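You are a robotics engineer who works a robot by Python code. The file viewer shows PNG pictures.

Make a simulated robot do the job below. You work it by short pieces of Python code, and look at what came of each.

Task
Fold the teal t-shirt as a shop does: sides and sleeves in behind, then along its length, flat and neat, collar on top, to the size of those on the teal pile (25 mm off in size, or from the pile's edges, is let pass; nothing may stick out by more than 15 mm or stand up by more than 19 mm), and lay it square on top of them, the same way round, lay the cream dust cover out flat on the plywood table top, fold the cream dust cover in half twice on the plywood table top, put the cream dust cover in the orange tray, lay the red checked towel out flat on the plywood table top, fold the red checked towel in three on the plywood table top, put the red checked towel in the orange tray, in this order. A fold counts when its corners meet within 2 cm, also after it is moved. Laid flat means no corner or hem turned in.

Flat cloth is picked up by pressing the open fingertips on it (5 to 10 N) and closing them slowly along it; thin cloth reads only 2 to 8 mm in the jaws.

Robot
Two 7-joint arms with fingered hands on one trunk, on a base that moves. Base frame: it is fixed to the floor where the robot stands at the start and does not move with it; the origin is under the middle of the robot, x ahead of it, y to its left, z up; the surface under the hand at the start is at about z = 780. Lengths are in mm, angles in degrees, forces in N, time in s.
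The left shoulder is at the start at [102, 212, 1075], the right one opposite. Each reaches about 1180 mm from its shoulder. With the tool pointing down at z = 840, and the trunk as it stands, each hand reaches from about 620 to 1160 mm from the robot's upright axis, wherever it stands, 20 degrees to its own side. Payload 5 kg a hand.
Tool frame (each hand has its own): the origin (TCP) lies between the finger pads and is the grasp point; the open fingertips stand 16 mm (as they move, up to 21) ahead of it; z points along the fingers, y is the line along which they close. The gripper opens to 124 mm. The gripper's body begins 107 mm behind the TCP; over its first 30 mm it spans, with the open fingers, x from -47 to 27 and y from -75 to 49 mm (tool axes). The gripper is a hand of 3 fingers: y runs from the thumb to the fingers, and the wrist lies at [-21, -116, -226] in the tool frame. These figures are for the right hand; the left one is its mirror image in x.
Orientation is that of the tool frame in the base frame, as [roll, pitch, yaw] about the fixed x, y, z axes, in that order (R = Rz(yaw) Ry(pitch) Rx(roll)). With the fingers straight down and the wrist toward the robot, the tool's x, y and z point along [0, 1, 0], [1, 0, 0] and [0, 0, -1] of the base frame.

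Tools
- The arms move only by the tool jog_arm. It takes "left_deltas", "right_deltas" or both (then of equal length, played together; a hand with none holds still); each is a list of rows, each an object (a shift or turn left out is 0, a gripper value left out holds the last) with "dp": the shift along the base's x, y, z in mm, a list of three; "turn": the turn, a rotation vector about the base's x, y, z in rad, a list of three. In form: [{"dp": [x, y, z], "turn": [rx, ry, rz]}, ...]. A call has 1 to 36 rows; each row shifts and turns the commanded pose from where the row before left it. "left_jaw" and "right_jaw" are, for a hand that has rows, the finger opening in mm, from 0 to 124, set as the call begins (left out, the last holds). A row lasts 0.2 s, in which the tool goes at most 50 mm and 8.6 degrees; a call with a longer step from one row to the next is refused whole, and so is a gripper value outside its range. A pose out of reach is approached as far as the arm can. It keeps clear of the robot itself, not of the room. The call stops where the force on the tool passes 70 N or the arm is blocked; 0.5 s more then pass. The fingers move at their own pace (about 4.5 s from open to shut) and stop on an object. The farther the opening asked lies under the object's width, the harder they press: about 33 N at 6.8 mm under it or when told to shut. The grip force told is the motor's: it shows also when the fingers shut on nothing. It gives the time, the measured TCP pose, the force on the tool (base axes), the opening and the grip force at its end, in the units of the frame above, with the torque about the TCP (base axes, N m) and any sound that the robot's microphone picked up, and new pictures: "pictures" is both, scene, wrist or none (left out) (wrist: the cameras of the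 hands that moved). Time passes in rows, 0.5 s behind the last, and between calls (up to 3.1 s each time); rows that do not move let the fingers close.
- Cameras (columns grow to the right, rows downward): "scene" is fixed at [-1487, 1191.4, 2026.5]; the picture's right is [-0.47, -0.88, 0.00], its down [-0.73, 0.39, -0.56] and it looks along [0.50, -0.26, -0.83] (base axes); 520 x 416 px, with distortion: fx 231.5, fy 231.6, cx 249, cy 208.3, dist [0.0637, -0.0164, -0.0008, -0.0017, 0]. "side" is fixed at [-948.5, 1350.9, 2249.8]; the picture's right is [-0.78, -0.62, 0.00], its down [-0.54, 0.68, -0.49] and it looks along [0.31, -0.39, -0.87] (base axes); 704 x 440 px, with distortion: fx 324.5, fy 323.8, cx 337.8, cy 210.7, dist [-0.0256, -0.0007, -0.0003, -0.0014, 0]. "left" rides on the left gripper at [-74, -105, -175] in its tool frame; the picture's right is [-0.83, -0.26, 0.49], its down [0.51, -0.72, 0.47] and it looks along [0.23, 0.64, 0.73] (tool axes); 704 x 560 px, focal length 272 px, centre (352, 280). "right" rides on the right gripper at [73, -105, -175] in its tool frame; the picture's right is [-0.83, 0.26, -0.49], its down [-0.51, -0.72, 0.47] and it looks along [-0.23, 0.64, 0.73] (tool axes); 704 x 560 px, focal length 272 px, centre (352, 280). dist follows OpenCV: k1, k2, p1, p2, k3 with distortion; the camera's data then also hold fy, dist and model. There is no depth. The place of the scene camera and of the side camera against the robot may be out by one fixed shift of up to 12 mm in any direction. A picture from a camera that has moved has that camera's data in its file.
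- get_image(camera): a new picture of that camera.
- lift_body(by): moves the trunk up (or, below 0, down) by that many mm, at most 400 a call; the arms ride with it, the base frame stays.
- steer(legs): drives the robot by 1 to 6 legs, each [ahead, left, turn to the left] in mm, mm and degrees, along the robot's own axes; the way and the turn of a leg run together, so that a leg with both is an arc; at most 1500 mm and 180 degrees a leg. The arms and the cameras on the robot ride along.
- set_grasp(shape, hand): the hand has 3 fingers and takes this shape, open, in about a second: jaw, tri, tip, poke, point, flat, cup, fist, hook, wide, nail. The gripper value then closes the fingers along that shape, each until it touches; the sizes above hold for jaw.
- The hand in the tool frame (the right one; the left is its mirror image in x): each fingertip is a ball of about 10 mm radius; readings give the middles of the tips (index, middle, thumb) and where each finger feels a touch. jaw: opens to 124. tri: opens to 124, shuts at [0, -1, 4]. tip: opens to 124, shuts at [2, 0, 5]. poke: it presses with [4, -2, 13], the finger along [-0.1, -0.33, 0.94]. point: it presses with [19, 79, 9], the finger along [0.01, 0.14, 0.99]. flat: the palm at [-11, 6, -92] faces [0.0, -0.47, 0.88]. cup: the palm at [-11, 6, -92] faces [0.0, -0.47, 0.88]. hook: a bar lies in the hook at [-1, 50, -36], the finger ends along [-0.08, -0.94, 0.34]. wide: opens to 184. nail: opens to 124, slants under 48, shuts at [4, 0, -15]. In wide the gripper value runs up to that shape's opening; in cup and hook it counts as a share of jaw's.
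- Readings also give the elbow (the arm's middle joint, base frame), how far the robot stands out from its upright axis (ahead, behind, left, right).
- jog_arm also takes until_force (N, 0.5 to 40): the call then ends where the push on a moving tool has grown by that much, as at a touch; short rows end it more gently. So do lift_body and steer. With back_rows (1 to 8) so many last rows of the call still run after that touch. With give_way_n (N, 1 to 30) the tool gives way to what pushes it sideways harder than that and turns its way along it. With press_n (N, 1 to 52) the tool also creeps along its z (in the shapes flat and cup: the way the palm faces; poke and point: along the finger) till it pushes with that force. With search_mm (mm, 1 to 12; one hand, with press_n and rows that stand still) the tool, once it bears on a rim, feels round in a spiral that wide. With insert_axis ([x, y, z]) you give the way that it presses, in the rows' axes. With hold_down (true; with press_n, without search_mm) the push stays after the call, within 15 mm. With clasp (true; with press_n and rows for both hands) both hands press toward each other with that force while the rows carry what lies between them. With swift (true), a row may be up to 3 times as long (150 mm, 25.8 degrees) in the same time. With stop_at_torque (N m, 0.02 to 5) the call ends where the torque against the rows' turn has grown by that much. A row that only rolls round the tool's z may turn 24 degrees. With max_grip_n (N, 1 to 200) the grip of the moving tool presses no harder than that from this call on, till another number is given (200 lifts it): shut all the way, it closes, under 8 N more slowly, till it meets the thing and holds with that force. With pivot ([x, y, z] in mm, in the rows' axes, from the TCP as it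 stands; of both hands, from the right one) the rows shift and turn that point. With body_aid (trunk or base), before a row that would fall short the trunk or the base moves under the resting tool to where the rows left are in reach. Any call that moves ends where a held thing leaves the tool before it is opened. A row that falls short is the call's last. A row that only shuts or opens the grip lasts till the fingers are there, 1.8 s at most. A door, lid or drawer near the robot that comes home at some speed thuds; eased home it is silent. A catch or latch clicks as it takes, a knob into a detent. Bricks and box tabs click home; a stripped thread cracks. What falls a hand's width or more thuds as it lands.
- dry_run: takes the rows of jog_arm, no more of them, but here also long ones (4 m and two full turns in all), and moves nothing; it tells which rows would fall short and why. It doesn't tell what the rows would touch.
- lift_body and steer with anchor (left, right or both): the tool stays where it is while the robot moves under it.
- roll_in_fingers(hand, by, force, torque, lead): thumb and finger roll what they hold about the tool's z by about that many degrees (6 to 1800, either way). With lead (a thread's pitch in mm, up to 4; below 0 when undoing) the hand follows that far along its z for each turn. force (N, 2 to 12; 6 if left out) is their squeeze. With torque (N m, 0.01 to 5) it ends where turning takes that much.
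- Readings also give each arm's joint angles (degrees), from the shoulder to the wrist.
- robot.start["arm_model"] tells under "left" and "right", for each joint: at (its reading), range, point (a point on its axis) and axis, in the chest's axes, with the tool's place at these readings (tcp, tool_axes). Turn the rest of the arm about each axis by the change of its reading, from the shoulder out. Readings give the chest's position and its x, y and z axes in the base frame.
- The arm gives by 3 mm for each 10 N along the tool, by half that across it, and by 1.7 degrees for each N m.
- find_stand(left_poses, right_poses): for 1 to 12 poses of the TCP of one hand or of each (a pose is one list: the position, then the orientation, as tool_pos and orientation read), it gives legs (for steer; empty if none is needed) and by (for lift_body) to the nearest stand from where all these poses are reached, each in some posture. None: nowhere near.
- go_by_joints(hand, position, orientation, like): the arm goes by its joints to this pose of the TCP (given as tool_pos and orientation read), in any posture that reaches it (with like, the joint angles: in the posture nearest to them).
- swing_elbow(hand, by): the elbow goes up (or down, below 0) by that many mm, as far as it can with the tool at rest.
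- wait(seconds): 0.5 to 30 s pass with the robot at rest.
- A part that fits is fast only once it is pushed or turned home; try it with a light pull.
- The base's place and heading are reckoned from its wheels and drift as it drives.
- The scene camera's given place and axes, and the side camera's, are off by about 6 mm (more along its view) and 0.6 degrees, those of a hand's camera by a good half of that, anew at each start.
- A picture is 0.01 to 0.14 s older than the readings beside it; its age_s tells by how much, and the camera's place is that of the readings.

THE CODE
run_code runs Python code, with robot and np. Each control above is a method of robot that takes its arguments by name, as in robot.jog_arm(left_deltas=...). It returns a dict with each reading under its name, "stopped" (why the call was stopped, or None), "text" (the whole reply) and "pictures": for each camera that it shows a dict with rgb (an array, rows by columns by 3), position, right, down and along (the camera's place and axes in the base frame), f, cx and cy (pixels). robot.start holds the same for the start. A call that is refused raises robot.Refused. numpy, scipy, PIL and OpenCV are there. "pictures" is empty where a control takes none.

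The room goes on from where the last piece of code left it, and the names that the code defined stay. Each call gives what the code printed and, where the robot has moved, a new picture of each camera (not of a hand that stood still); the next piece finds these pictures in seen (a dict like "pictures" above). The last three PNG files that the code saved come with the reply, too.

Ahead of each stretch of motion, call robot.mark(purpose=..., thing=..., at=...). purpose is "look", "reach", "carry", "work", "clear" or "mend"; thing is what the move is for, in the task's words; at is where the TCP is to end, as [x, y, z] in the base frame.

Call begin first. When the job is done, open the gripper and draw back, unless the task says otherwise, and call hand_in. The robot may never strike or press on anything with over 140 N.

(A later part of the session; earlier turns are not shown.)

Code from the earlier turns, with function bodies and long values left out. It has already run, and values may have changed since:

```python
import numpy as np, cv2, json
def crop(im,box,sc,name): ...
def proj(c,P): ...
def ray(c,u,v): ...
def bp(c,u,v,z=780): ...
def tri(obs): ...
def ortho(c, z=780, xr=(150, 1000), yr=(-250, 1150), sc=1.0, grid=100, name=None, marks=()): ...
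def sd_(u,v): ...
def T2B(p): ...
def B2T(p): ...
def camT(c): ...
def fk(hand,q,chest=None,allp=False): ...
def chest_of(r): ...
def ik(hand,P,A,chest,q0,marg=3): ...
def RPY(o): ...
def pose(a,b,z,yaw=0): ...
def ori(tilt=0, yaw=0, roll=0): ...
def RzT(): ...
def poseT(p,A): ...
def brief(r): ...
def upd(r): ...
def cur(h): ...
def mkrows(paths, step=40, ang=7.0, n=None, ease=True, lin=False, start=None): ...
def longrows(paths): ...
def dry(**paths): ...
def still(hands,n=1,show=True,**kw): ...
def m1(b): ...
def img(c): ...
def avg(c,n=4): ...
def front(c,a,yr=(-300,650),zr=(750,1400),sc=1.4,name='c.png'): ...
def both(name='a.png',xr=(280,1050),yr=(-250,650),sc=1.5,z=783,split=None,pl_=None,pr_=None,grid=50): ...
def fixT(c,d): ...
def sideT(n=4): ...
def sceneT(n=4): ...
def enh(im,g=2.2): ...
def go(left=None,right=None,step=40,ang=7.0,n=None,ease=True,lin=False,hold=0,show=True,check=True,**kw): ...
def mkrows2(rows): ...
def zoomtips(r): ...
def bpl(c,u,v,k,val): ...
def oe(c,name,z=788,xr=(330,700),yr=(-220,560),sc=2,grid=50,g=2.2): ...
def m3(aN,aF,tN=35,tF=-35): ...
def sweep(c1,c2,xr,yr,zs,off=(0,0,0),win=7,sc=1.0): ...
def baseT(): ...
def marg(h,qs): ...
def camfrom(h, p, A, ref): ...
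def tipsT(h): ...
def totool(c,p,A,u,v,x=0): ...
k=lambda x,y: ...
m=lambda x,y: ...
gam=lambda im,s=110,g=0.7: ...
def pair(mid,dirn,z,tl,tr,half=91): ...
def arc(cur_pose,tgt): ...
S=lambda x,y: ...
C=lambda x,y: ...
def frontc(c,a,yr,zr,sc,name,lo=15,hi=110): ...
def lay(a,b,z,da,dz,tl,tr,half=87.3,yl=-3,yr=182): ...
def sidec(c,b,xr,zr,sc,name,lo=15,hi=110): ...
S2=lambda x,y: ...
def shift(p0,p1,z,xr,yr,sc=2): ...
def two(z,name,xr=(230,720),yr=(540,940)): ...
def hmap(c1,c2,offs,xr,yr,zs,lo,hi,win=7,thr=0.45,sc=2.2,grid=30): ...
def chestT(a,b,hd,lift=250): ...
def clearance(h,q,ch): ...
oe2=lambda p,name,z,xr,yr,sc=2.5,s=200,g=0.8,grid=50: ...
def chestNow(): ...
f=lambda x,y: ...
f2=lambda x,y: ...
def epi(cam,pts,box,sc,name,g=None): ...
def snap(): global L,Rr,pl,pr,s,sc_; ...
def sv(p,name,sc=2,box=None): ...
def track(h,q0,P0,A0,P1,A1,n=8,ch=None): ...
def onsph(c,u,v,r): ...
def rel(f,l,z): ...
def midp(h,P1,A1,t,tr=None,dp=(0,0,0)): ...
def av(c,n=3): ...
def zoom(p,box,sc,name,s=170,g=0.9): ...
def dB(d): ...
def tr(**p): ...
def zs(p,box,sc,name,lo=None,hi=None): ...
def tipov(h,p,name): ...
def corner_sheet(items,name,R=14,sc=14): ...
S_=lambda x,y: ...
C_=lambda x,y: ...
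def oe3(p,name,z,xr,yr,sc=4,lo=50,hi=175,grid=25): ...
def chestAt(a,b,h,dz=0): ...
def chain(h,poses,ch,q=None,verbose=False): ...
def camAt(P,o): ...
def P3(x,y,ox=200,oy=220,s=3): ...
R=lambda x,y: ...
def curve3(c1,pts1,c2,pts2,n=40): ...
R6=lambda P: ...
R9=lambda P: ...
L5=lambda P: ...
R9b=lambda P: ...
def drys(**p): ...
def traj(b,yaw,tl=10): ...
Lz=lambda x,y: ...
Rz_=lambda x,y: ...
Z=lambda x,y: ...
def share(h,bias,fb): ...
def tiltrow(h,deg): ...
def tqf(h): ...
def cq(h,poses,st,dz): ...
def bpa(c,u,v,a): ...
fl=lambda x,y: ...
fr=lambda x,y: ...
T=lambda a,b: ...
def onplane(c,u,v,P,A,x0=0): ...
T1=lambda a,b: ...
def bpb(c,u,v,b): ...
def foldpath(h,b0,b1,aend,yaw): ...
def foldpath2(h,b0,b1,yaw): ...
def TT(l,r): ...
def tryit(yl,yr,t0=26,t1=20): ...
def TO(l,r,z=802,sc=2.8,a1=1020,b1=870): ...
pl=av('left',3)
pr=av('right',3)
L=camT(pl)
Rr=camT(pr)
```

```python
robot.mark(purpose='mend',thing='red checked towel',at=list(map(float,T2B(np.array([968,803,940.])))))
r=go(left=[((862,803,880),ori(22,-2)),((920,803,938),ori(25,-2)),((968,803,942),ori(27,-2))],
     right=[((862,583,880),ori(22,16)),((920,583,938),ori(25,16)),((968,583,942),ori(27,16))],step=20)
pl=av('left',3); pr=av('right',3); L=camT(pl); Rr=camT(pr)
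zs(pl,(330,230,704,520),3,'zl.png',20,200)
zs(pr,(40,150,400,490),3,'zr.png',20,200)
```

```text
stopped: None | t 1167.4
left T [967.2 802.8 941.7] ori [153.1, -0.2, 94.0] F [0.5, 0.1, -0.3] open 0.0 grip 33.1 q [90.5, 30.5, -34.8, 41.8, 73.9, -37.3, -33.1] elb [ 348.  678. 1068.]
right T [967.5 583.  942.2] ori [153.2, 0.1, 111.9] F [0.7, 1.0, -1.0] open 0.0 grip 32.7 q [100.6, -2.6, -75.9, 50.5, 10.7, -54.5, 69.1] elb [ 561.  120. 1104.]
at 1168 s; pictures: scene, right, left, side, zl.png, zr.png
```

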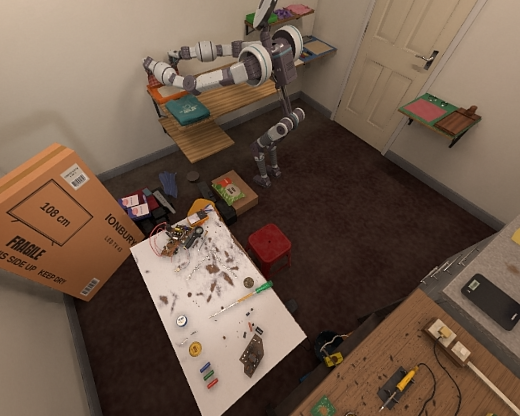

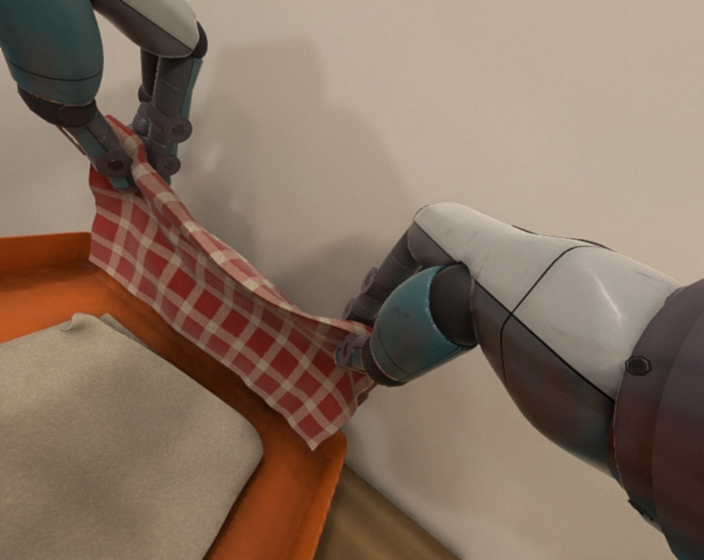

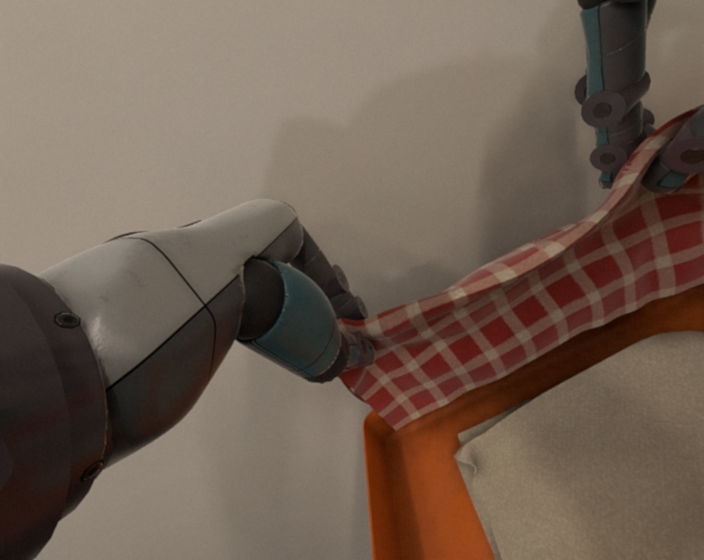

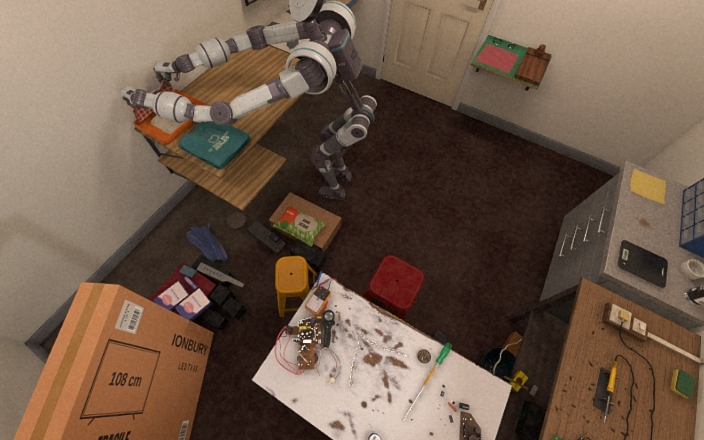

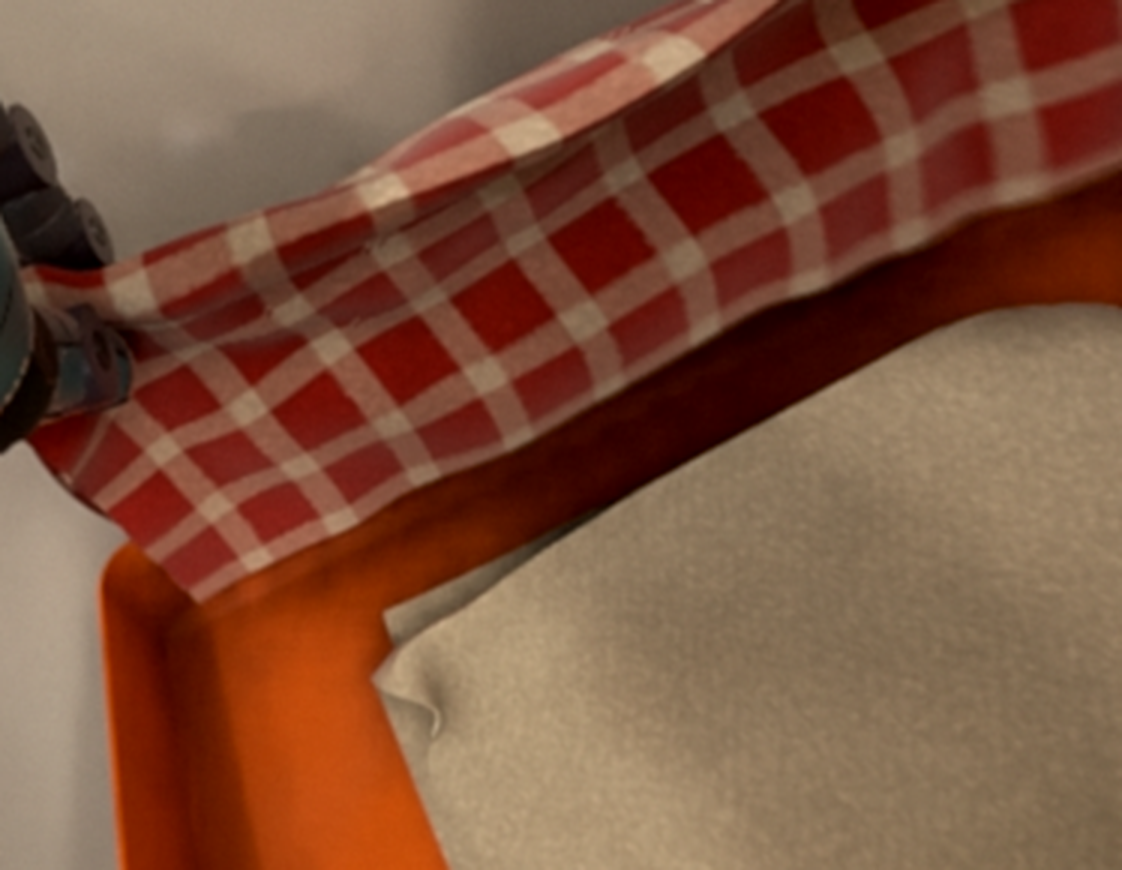

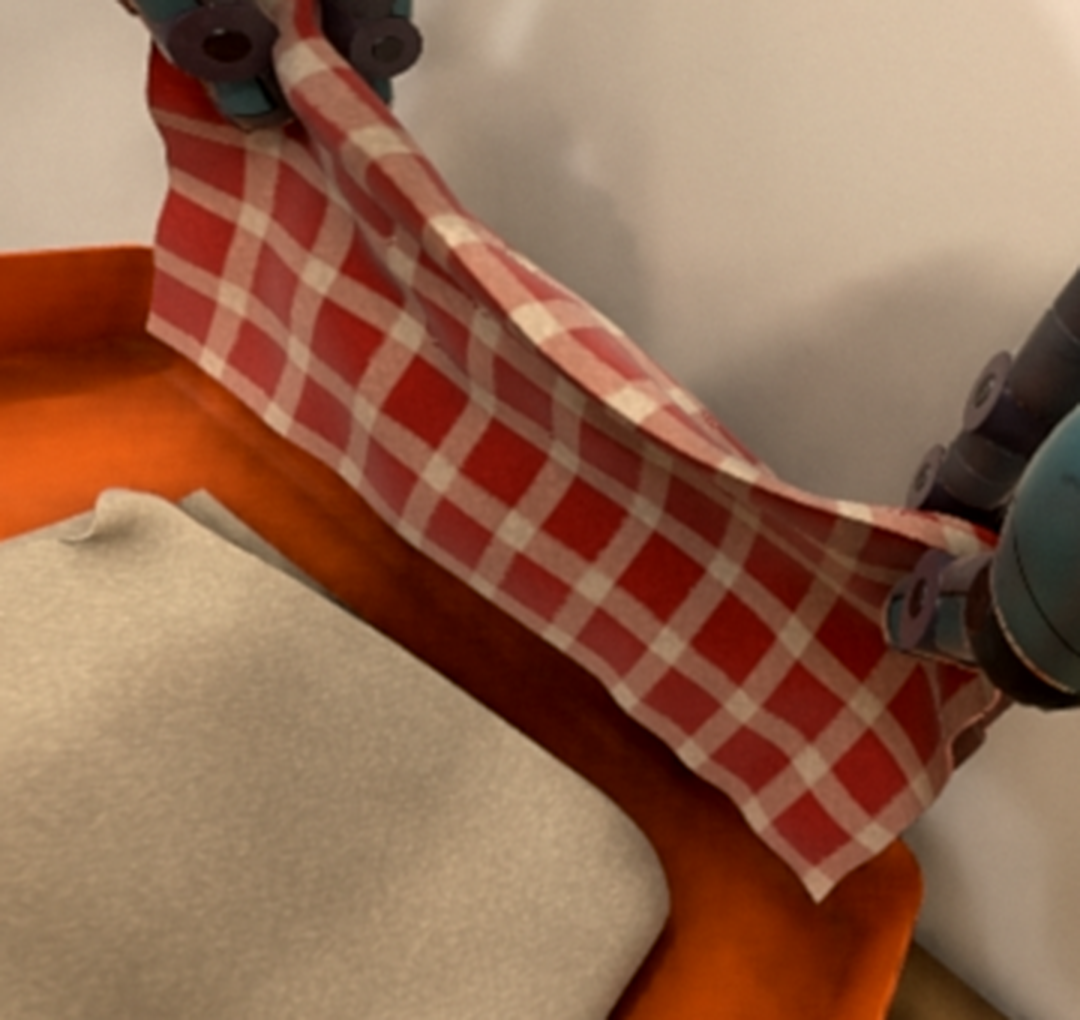

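```python
pl=av('left',6); pr=av('right',6); L=camT(pl); Rr=camT(pr)
zs(pl,(435,405,515,495),11,'zl.png',40,190)
zs(pr,(45,295,145,355),11,'zr.png',40,200)
oe3(pl,'tl.png',793,(860,1000),(700,840),6,30,190,10)
```

```text
at 1168 s; pictures: zl.png, zr.png, tl.png
```

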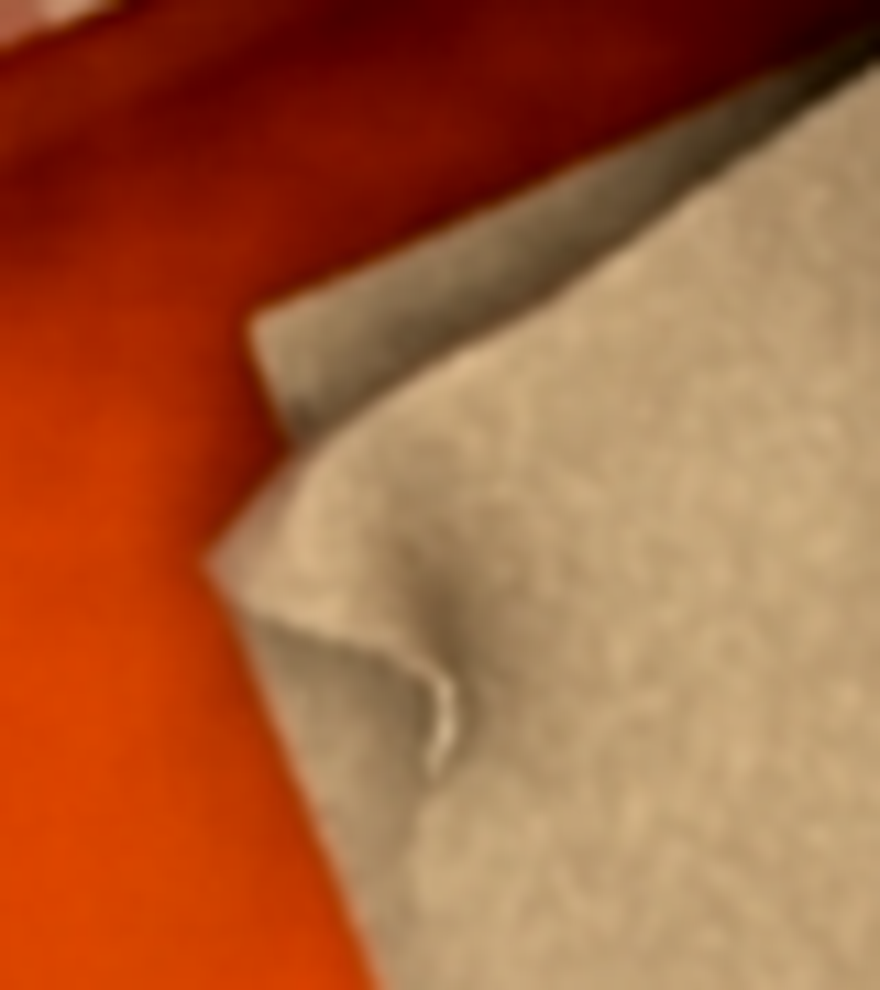

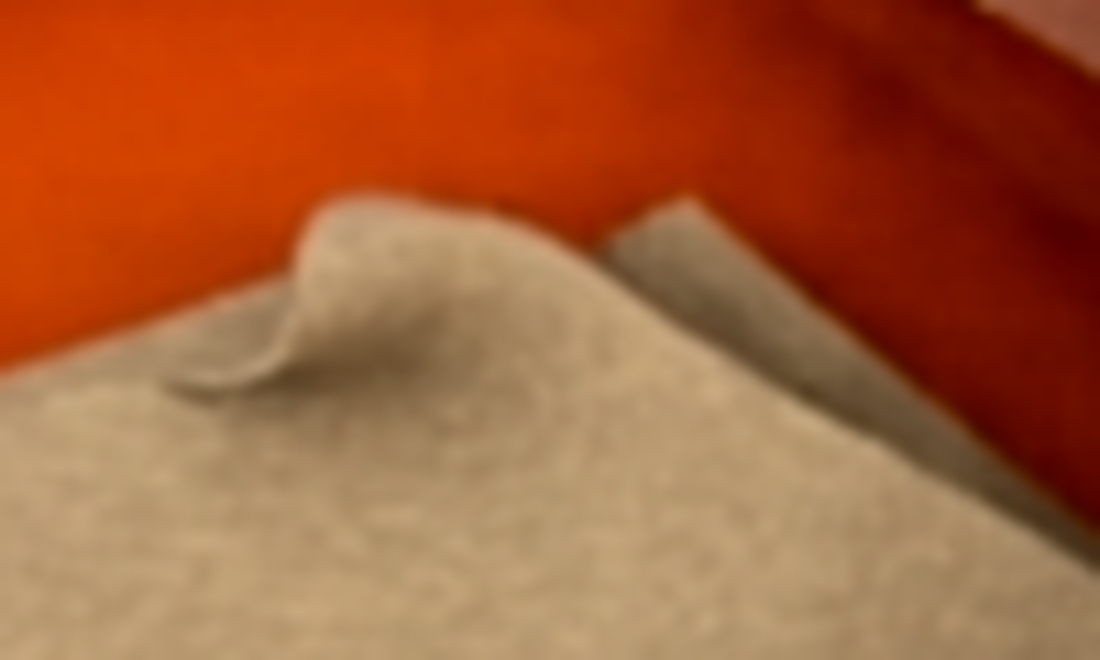

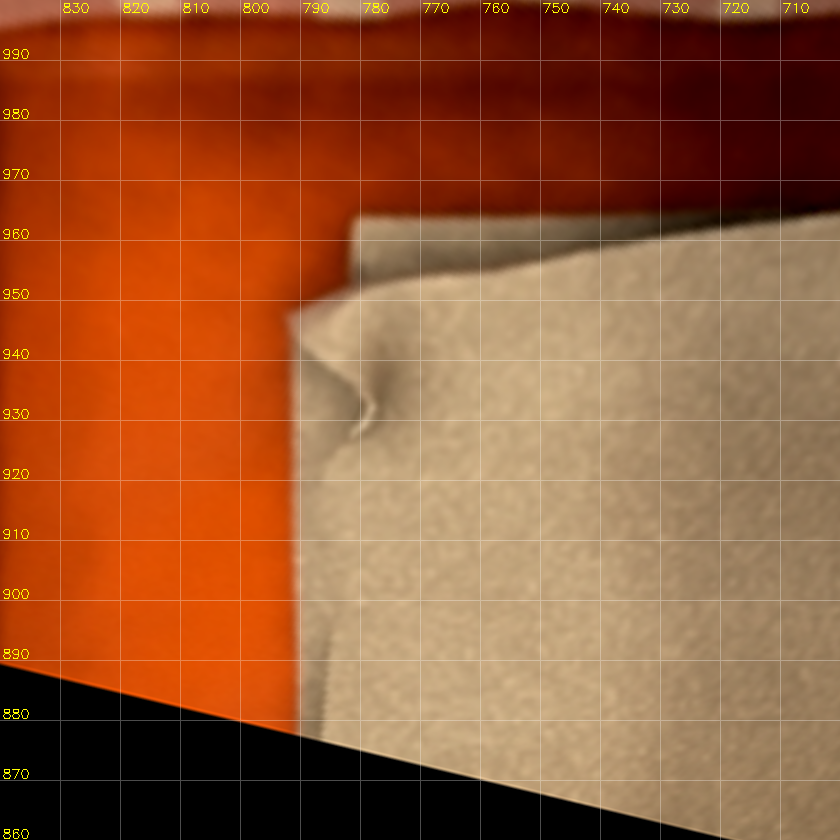

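```python
print(tri([(L,457.7-2.5,434.3-.5),(Rr,107.9-.5,313-.5)]))
for rr in [(78,313),(82,313.5),(86,314)]:
    print(tri([(L,453.5-2.5,456.1-.5),(Rr,rr[0]-.5,rr[1]-.5)]))
print(tri([(L,435+432/11-2.5,405+775/11-.5),(Rr,45+165/11-.5,295+385/11-.5)]))
P,A=cur('left')
for nm,(u,v) in {'tip bottom':(128,192),'disc':(115,165),'outer mid':(85,148),'joint outer':(65,125),'ring outer':(22,92),'big outer':(5,45),'big outer2':(0,10)}.items():
    Q=np.array(bpb(Rr,u,v,803)); print(nm,Q,np.round(A.T@(Q-P)))
zs(pr,(0,0,220,220),4,'zr.png',10,170)
```

```text
(array([960.48245196, 781.24859206, 799.82546099]), [array([-0.3, -0.7]), array([-0.7,  0.4])])
(array([943.53888553, 792.02471384, 800.43249877]), [array([ 0., -0.]), array([-0.,  0.])])
(array([947.17965748, 793.02447156, 796.10284453]), [array([-0.4, -1.1]), array([-1.2,  0.6])])
(array([950.91492967, 794.01717772, 791.68901067]), [array([-0.8, -2.3]), array([-2.3,  1.2])])
(array([924.05269808, 781.76936649, 799.84685302]), [array([0., 0.]), array([-0., -0.])])
tip bottom [967. 803. 920.] [  0. -10.  19.]
disc [951. 803. 943.] [ -0. -14.  -9.]
outer mid [930. 803. 952.] [ -1. -29. -26.]
joint outer [917. 803. 965.] [ -2. -34. -43.]
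ring outer [898. 803. 977.] [ -2. -46. -63.]
big outer [890. 803. 996.] [ -3. -44. -83.]
big outer2 [ 888.  803. 1010.] [ -3. -40. -97.]
at 1168 s; pictures: zr.png
```

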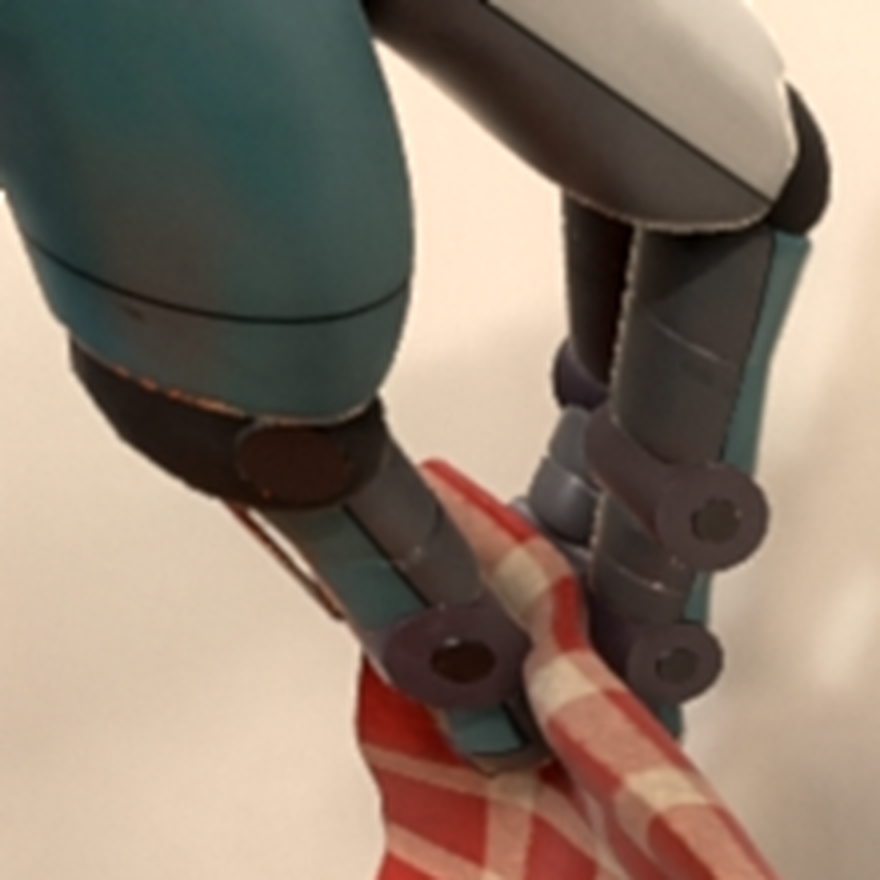

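```python
robot.mark(purpose='carry',thing='red checked towel',at=list(map(float,T2B(np.array([818,803,822.])))))
W=[(945,931,26),(912,915,25),(881,894,23),(850,863,20),(819,822,17)]
r=go(left=[((a,803,z),ori(t,-2)) for a,z,t in W],right=[((a,582,z),ori(t,16)) for a,z,t in W],step=20)
pl=av('left',3); pr=av('right',3); L=camT(pl); Rr=camT(pr)
oe3(pl,'tl.png',802,(720,1020),(510,870),2.8,30,190,25)
oe3(pr,'tr.png',802,(720,1020),(510,870),2.8,30,190,25)
zs(pl,(340,110,660,360),3.6,'zl.png',20,200)
```

```text
stopped: None | t 1171.2
left T [819.3 803.1 823.3] ori [162.4, 0.1, 94.5] F [0.8, 0.0, 0.1] open 0.0 grip 33.3 q [72.4, 45.0, -37.0, 67.1, 68.0, -39.0, -15.0] elb [ 208.  743. 1004.]
right T [819.2 581.6 822.1] ori [162.9, -0.2, 112.5] F [0.7, 1.2, -0.3] open 0.0 grip 33.0 q [91.1, 1.2, -79.1, 68.6, 10.6, -67.9, 74.2] elb [ 543.   84. 1027.]
at 1171 s; pictures: scene, right, left, side, tl.png, tr.png, zl.png
```

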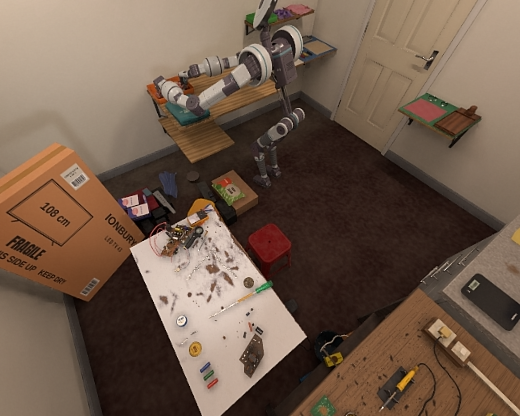

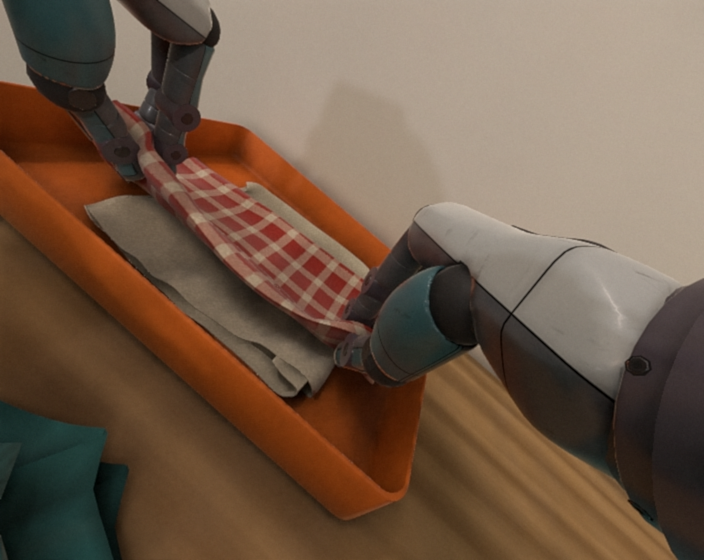

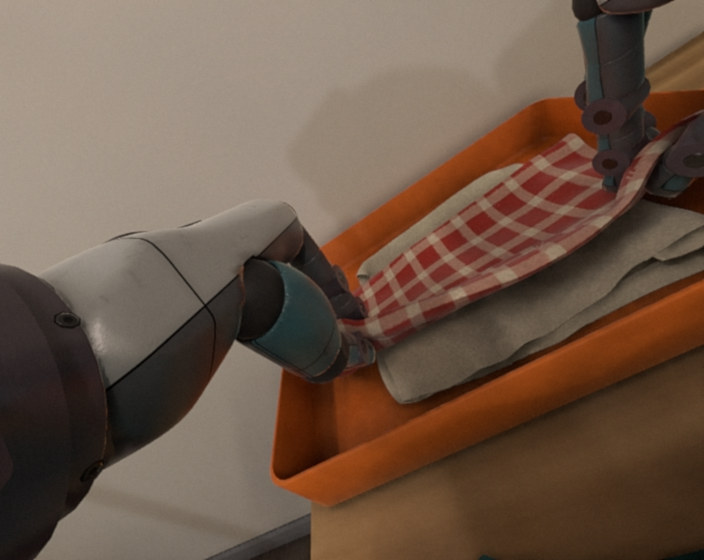

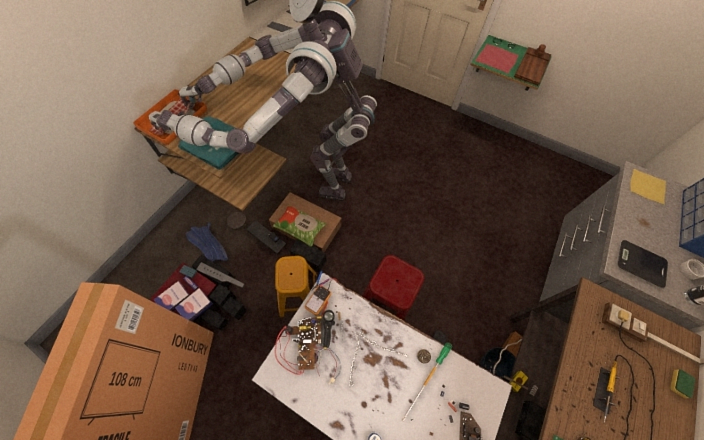

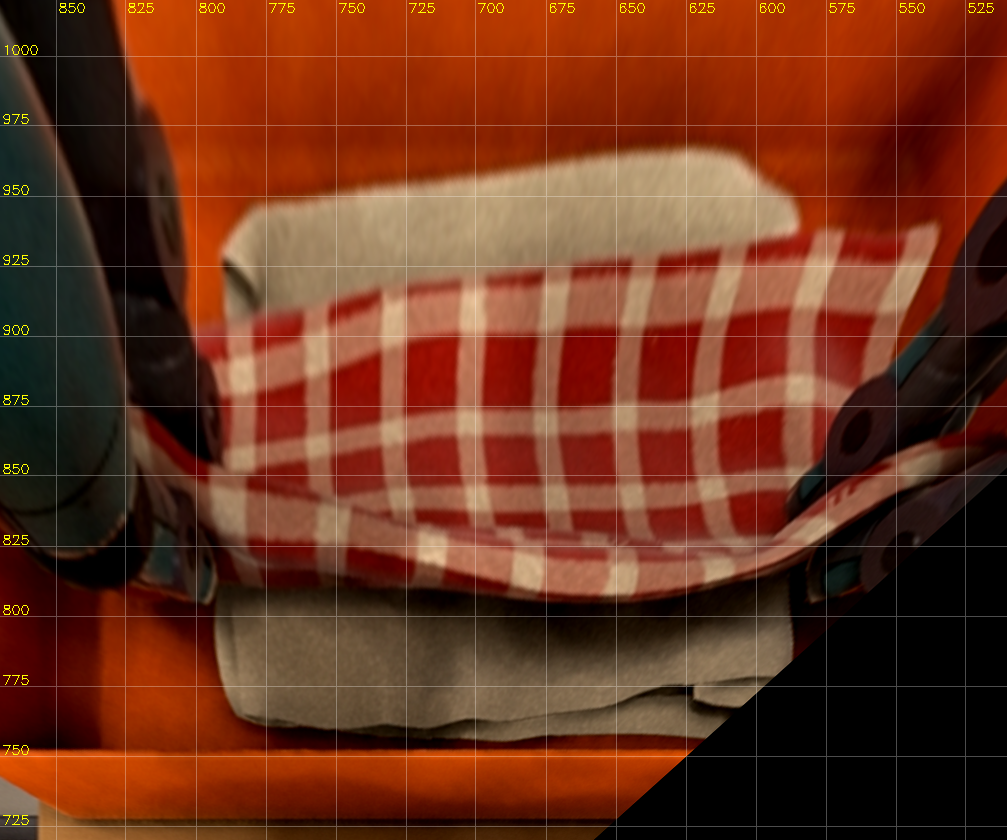

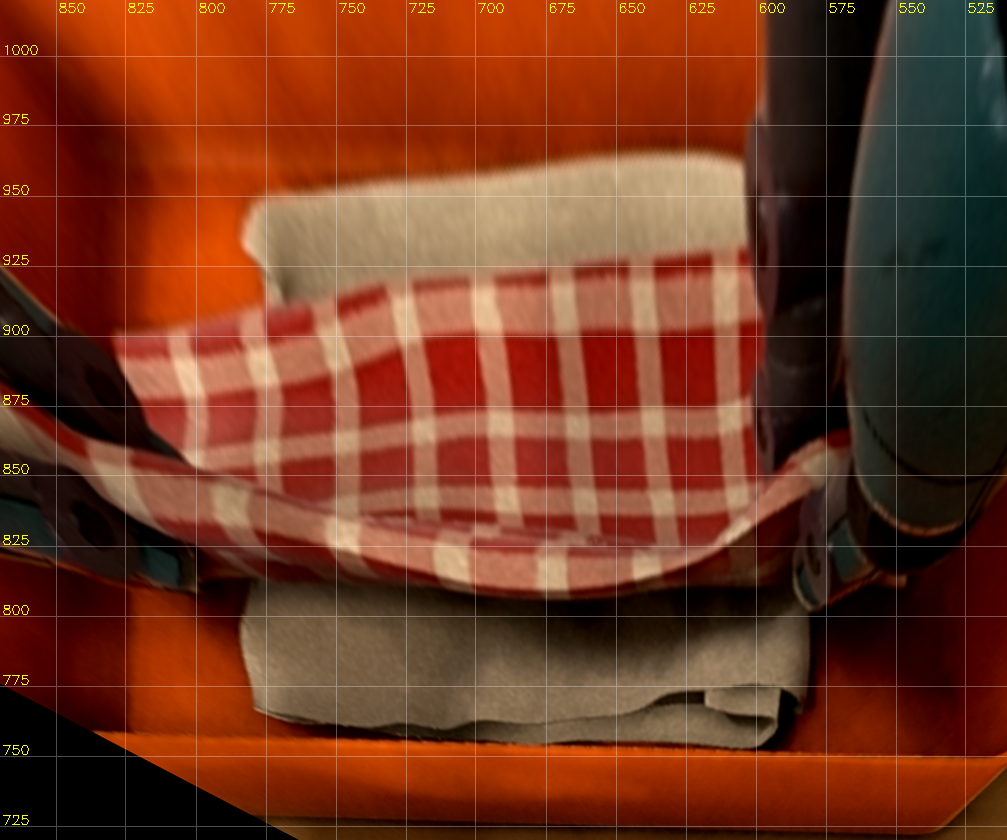

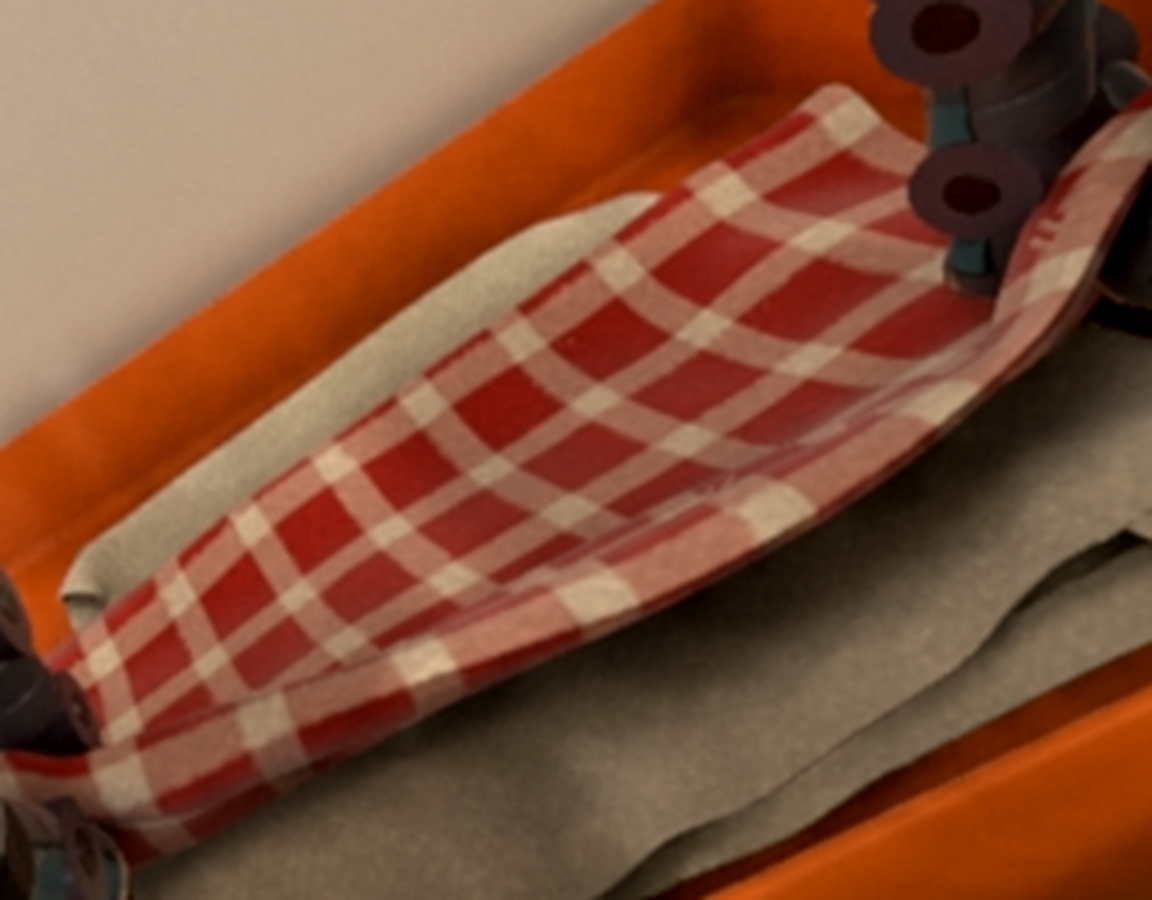

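```python
robot.mark(purpose='clear',thing='red checked towel',at=list(map(float,T2B(np.array([798,803,900.])))))
r=still(['left','right'],5,left_jaw=50,right_jaw=50)
r=go(left=[((803,803,828),ori(14,-2))],right=[((803,582,828),ori(14,16))],step=5)
pl=av('left',3); pr=av('right',3); L=camT(pl); Rr=camT(pr)
sv(pl,'l_now.png',1.5); sv(pr,'r_now.png',1.5)
```

```text
stopped: None | t 1173.3
left T [819.8 803.  822.6] ori [162.5, 0.1, 94.5] F [0.5, 1.0, 0.2] open 50.1 grip 0.0 q [72.4, 45.0, -37.1, 67.0, 68.0, -39.0, -15.1] elb [ 208.  743. 1004.]
right T [819.1 581.4 821.7] ori [163.0, -0.1, 112.5] F [0.7, 0.2, -0.4] open 49.8 grip 0.0 q [91.1, 1.2, -79.1, 68.6, 10.7, -68.0, 74.1] elb [ 543.   84. 1027.]
stopped: None | t 1175.0
left T [802.5 803.  828.3] ori [166.1, 0.2, 94.2] F [0.4, 0.6, 0.2] open 50.1 grip 0.0 q [73.4, 47.0, -39.0, 69.1, 67.8, -42.8, -12.4] elb [ 201.  753. 1016.]
right T [803.3 581.8 828.2] ori [165.8, 0.0, 112.6] F [0.9, 0.2, -0.3] open 49.8 grip 0.1 q [91.2, 1.1, -78.1, 70.3, 13.5, -70.7, 72.3] elb [ 543.   84. 1028.]
at 1175 s; pictures: scene, right, left, side, l_now.png, r_now.png
```

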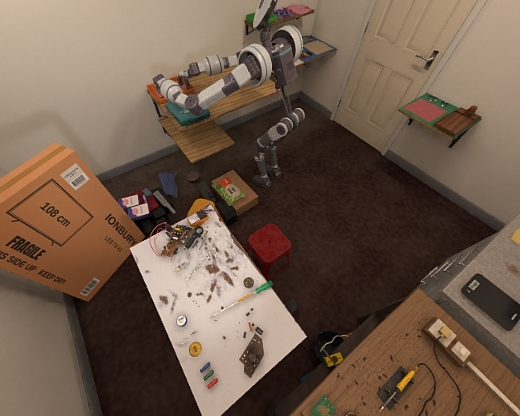

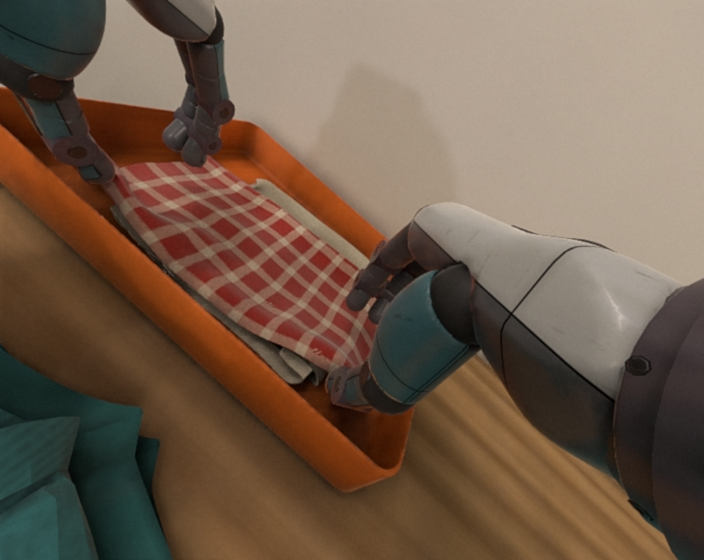

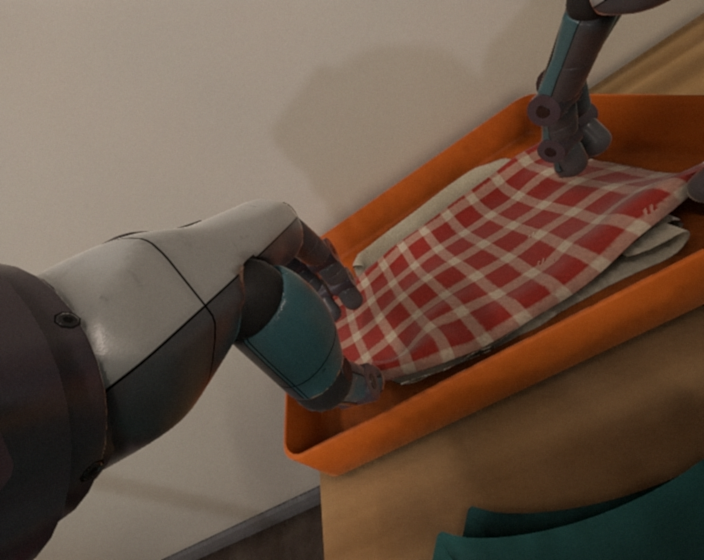

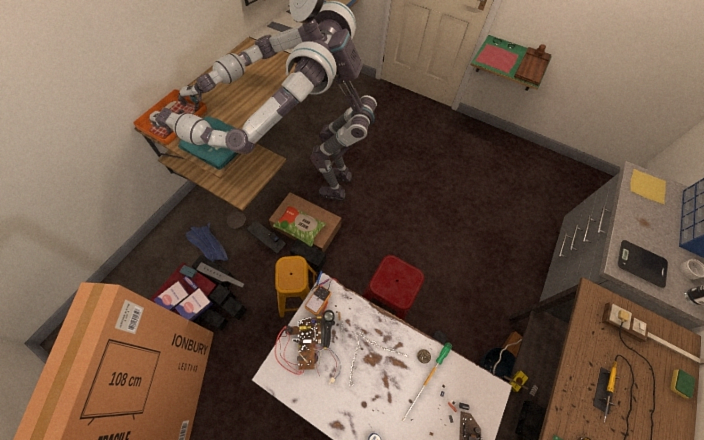

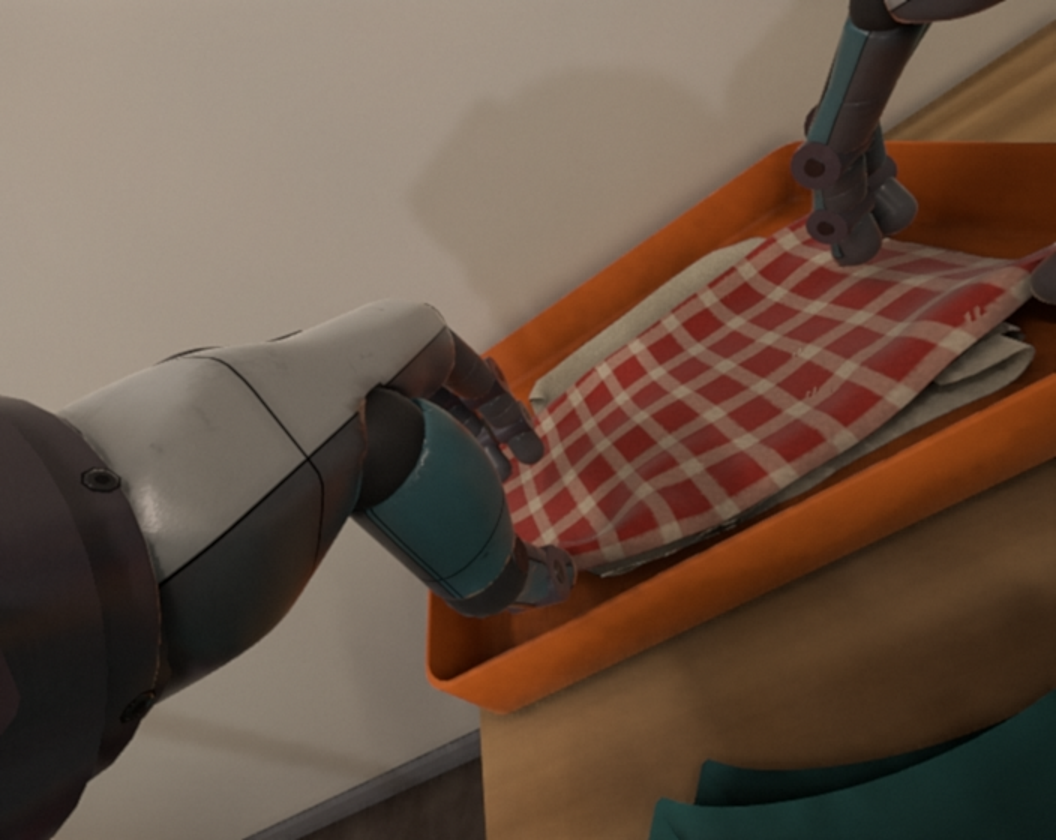

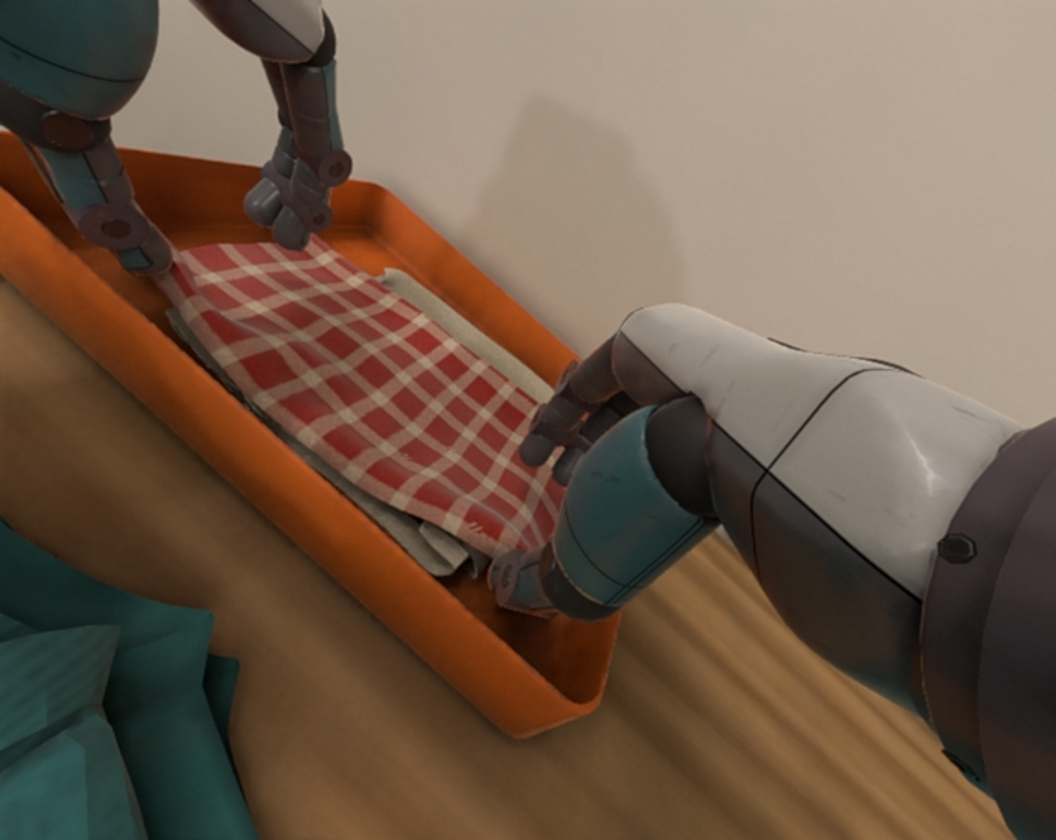

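```python
robot.mark(purpose='clear',thing='red checked towel',at=list(map(float,T2B(np.array([880,803,915.])))))
W=[(793,836,12),(788,862,11),(820,905,10),(880,915,10)]
r=go(left=[((a,803,z),ori(t,-2)) for a,z,t in W],right=[((a,582,z),ori(t,16)) for a,z,t in W],step=16)
pl=av('left',5); pr=av('right',5); L=camT(pl); Rr=camT(pr)
oe3(pl,'tl.png',800,(720,1020),(510,870),2.8,30,200,25)
oe3(pr,'tr.png',800,(720,1020),(510,870),2.8,30,200,25)
```

```text
stopped: None | t 1177.8
left T [880.  803.6 915.2] ori [170.1, -0.3, 94.1] F [0.3, 0.8, 0.4] open 50.1 grip 0.0 q [88.5, 38.0, -40.6, 54.4, 65.3, -53.6, -16.1] elb [ 302.  718. 1068.]
right T [879.9 582.5 914.8] ori [170.3, -0.2, 112.2] F [0.6, -0.3, -0.1] open 49.8 grip 0.0 q [99.0, -2.2, -71.8, 57.8, 25.0, -68.6, 60.0] elb [ 559.  116. 1093.]
at 1178 s; pictures: scene, right, left, side, tl.png, tr.png
```

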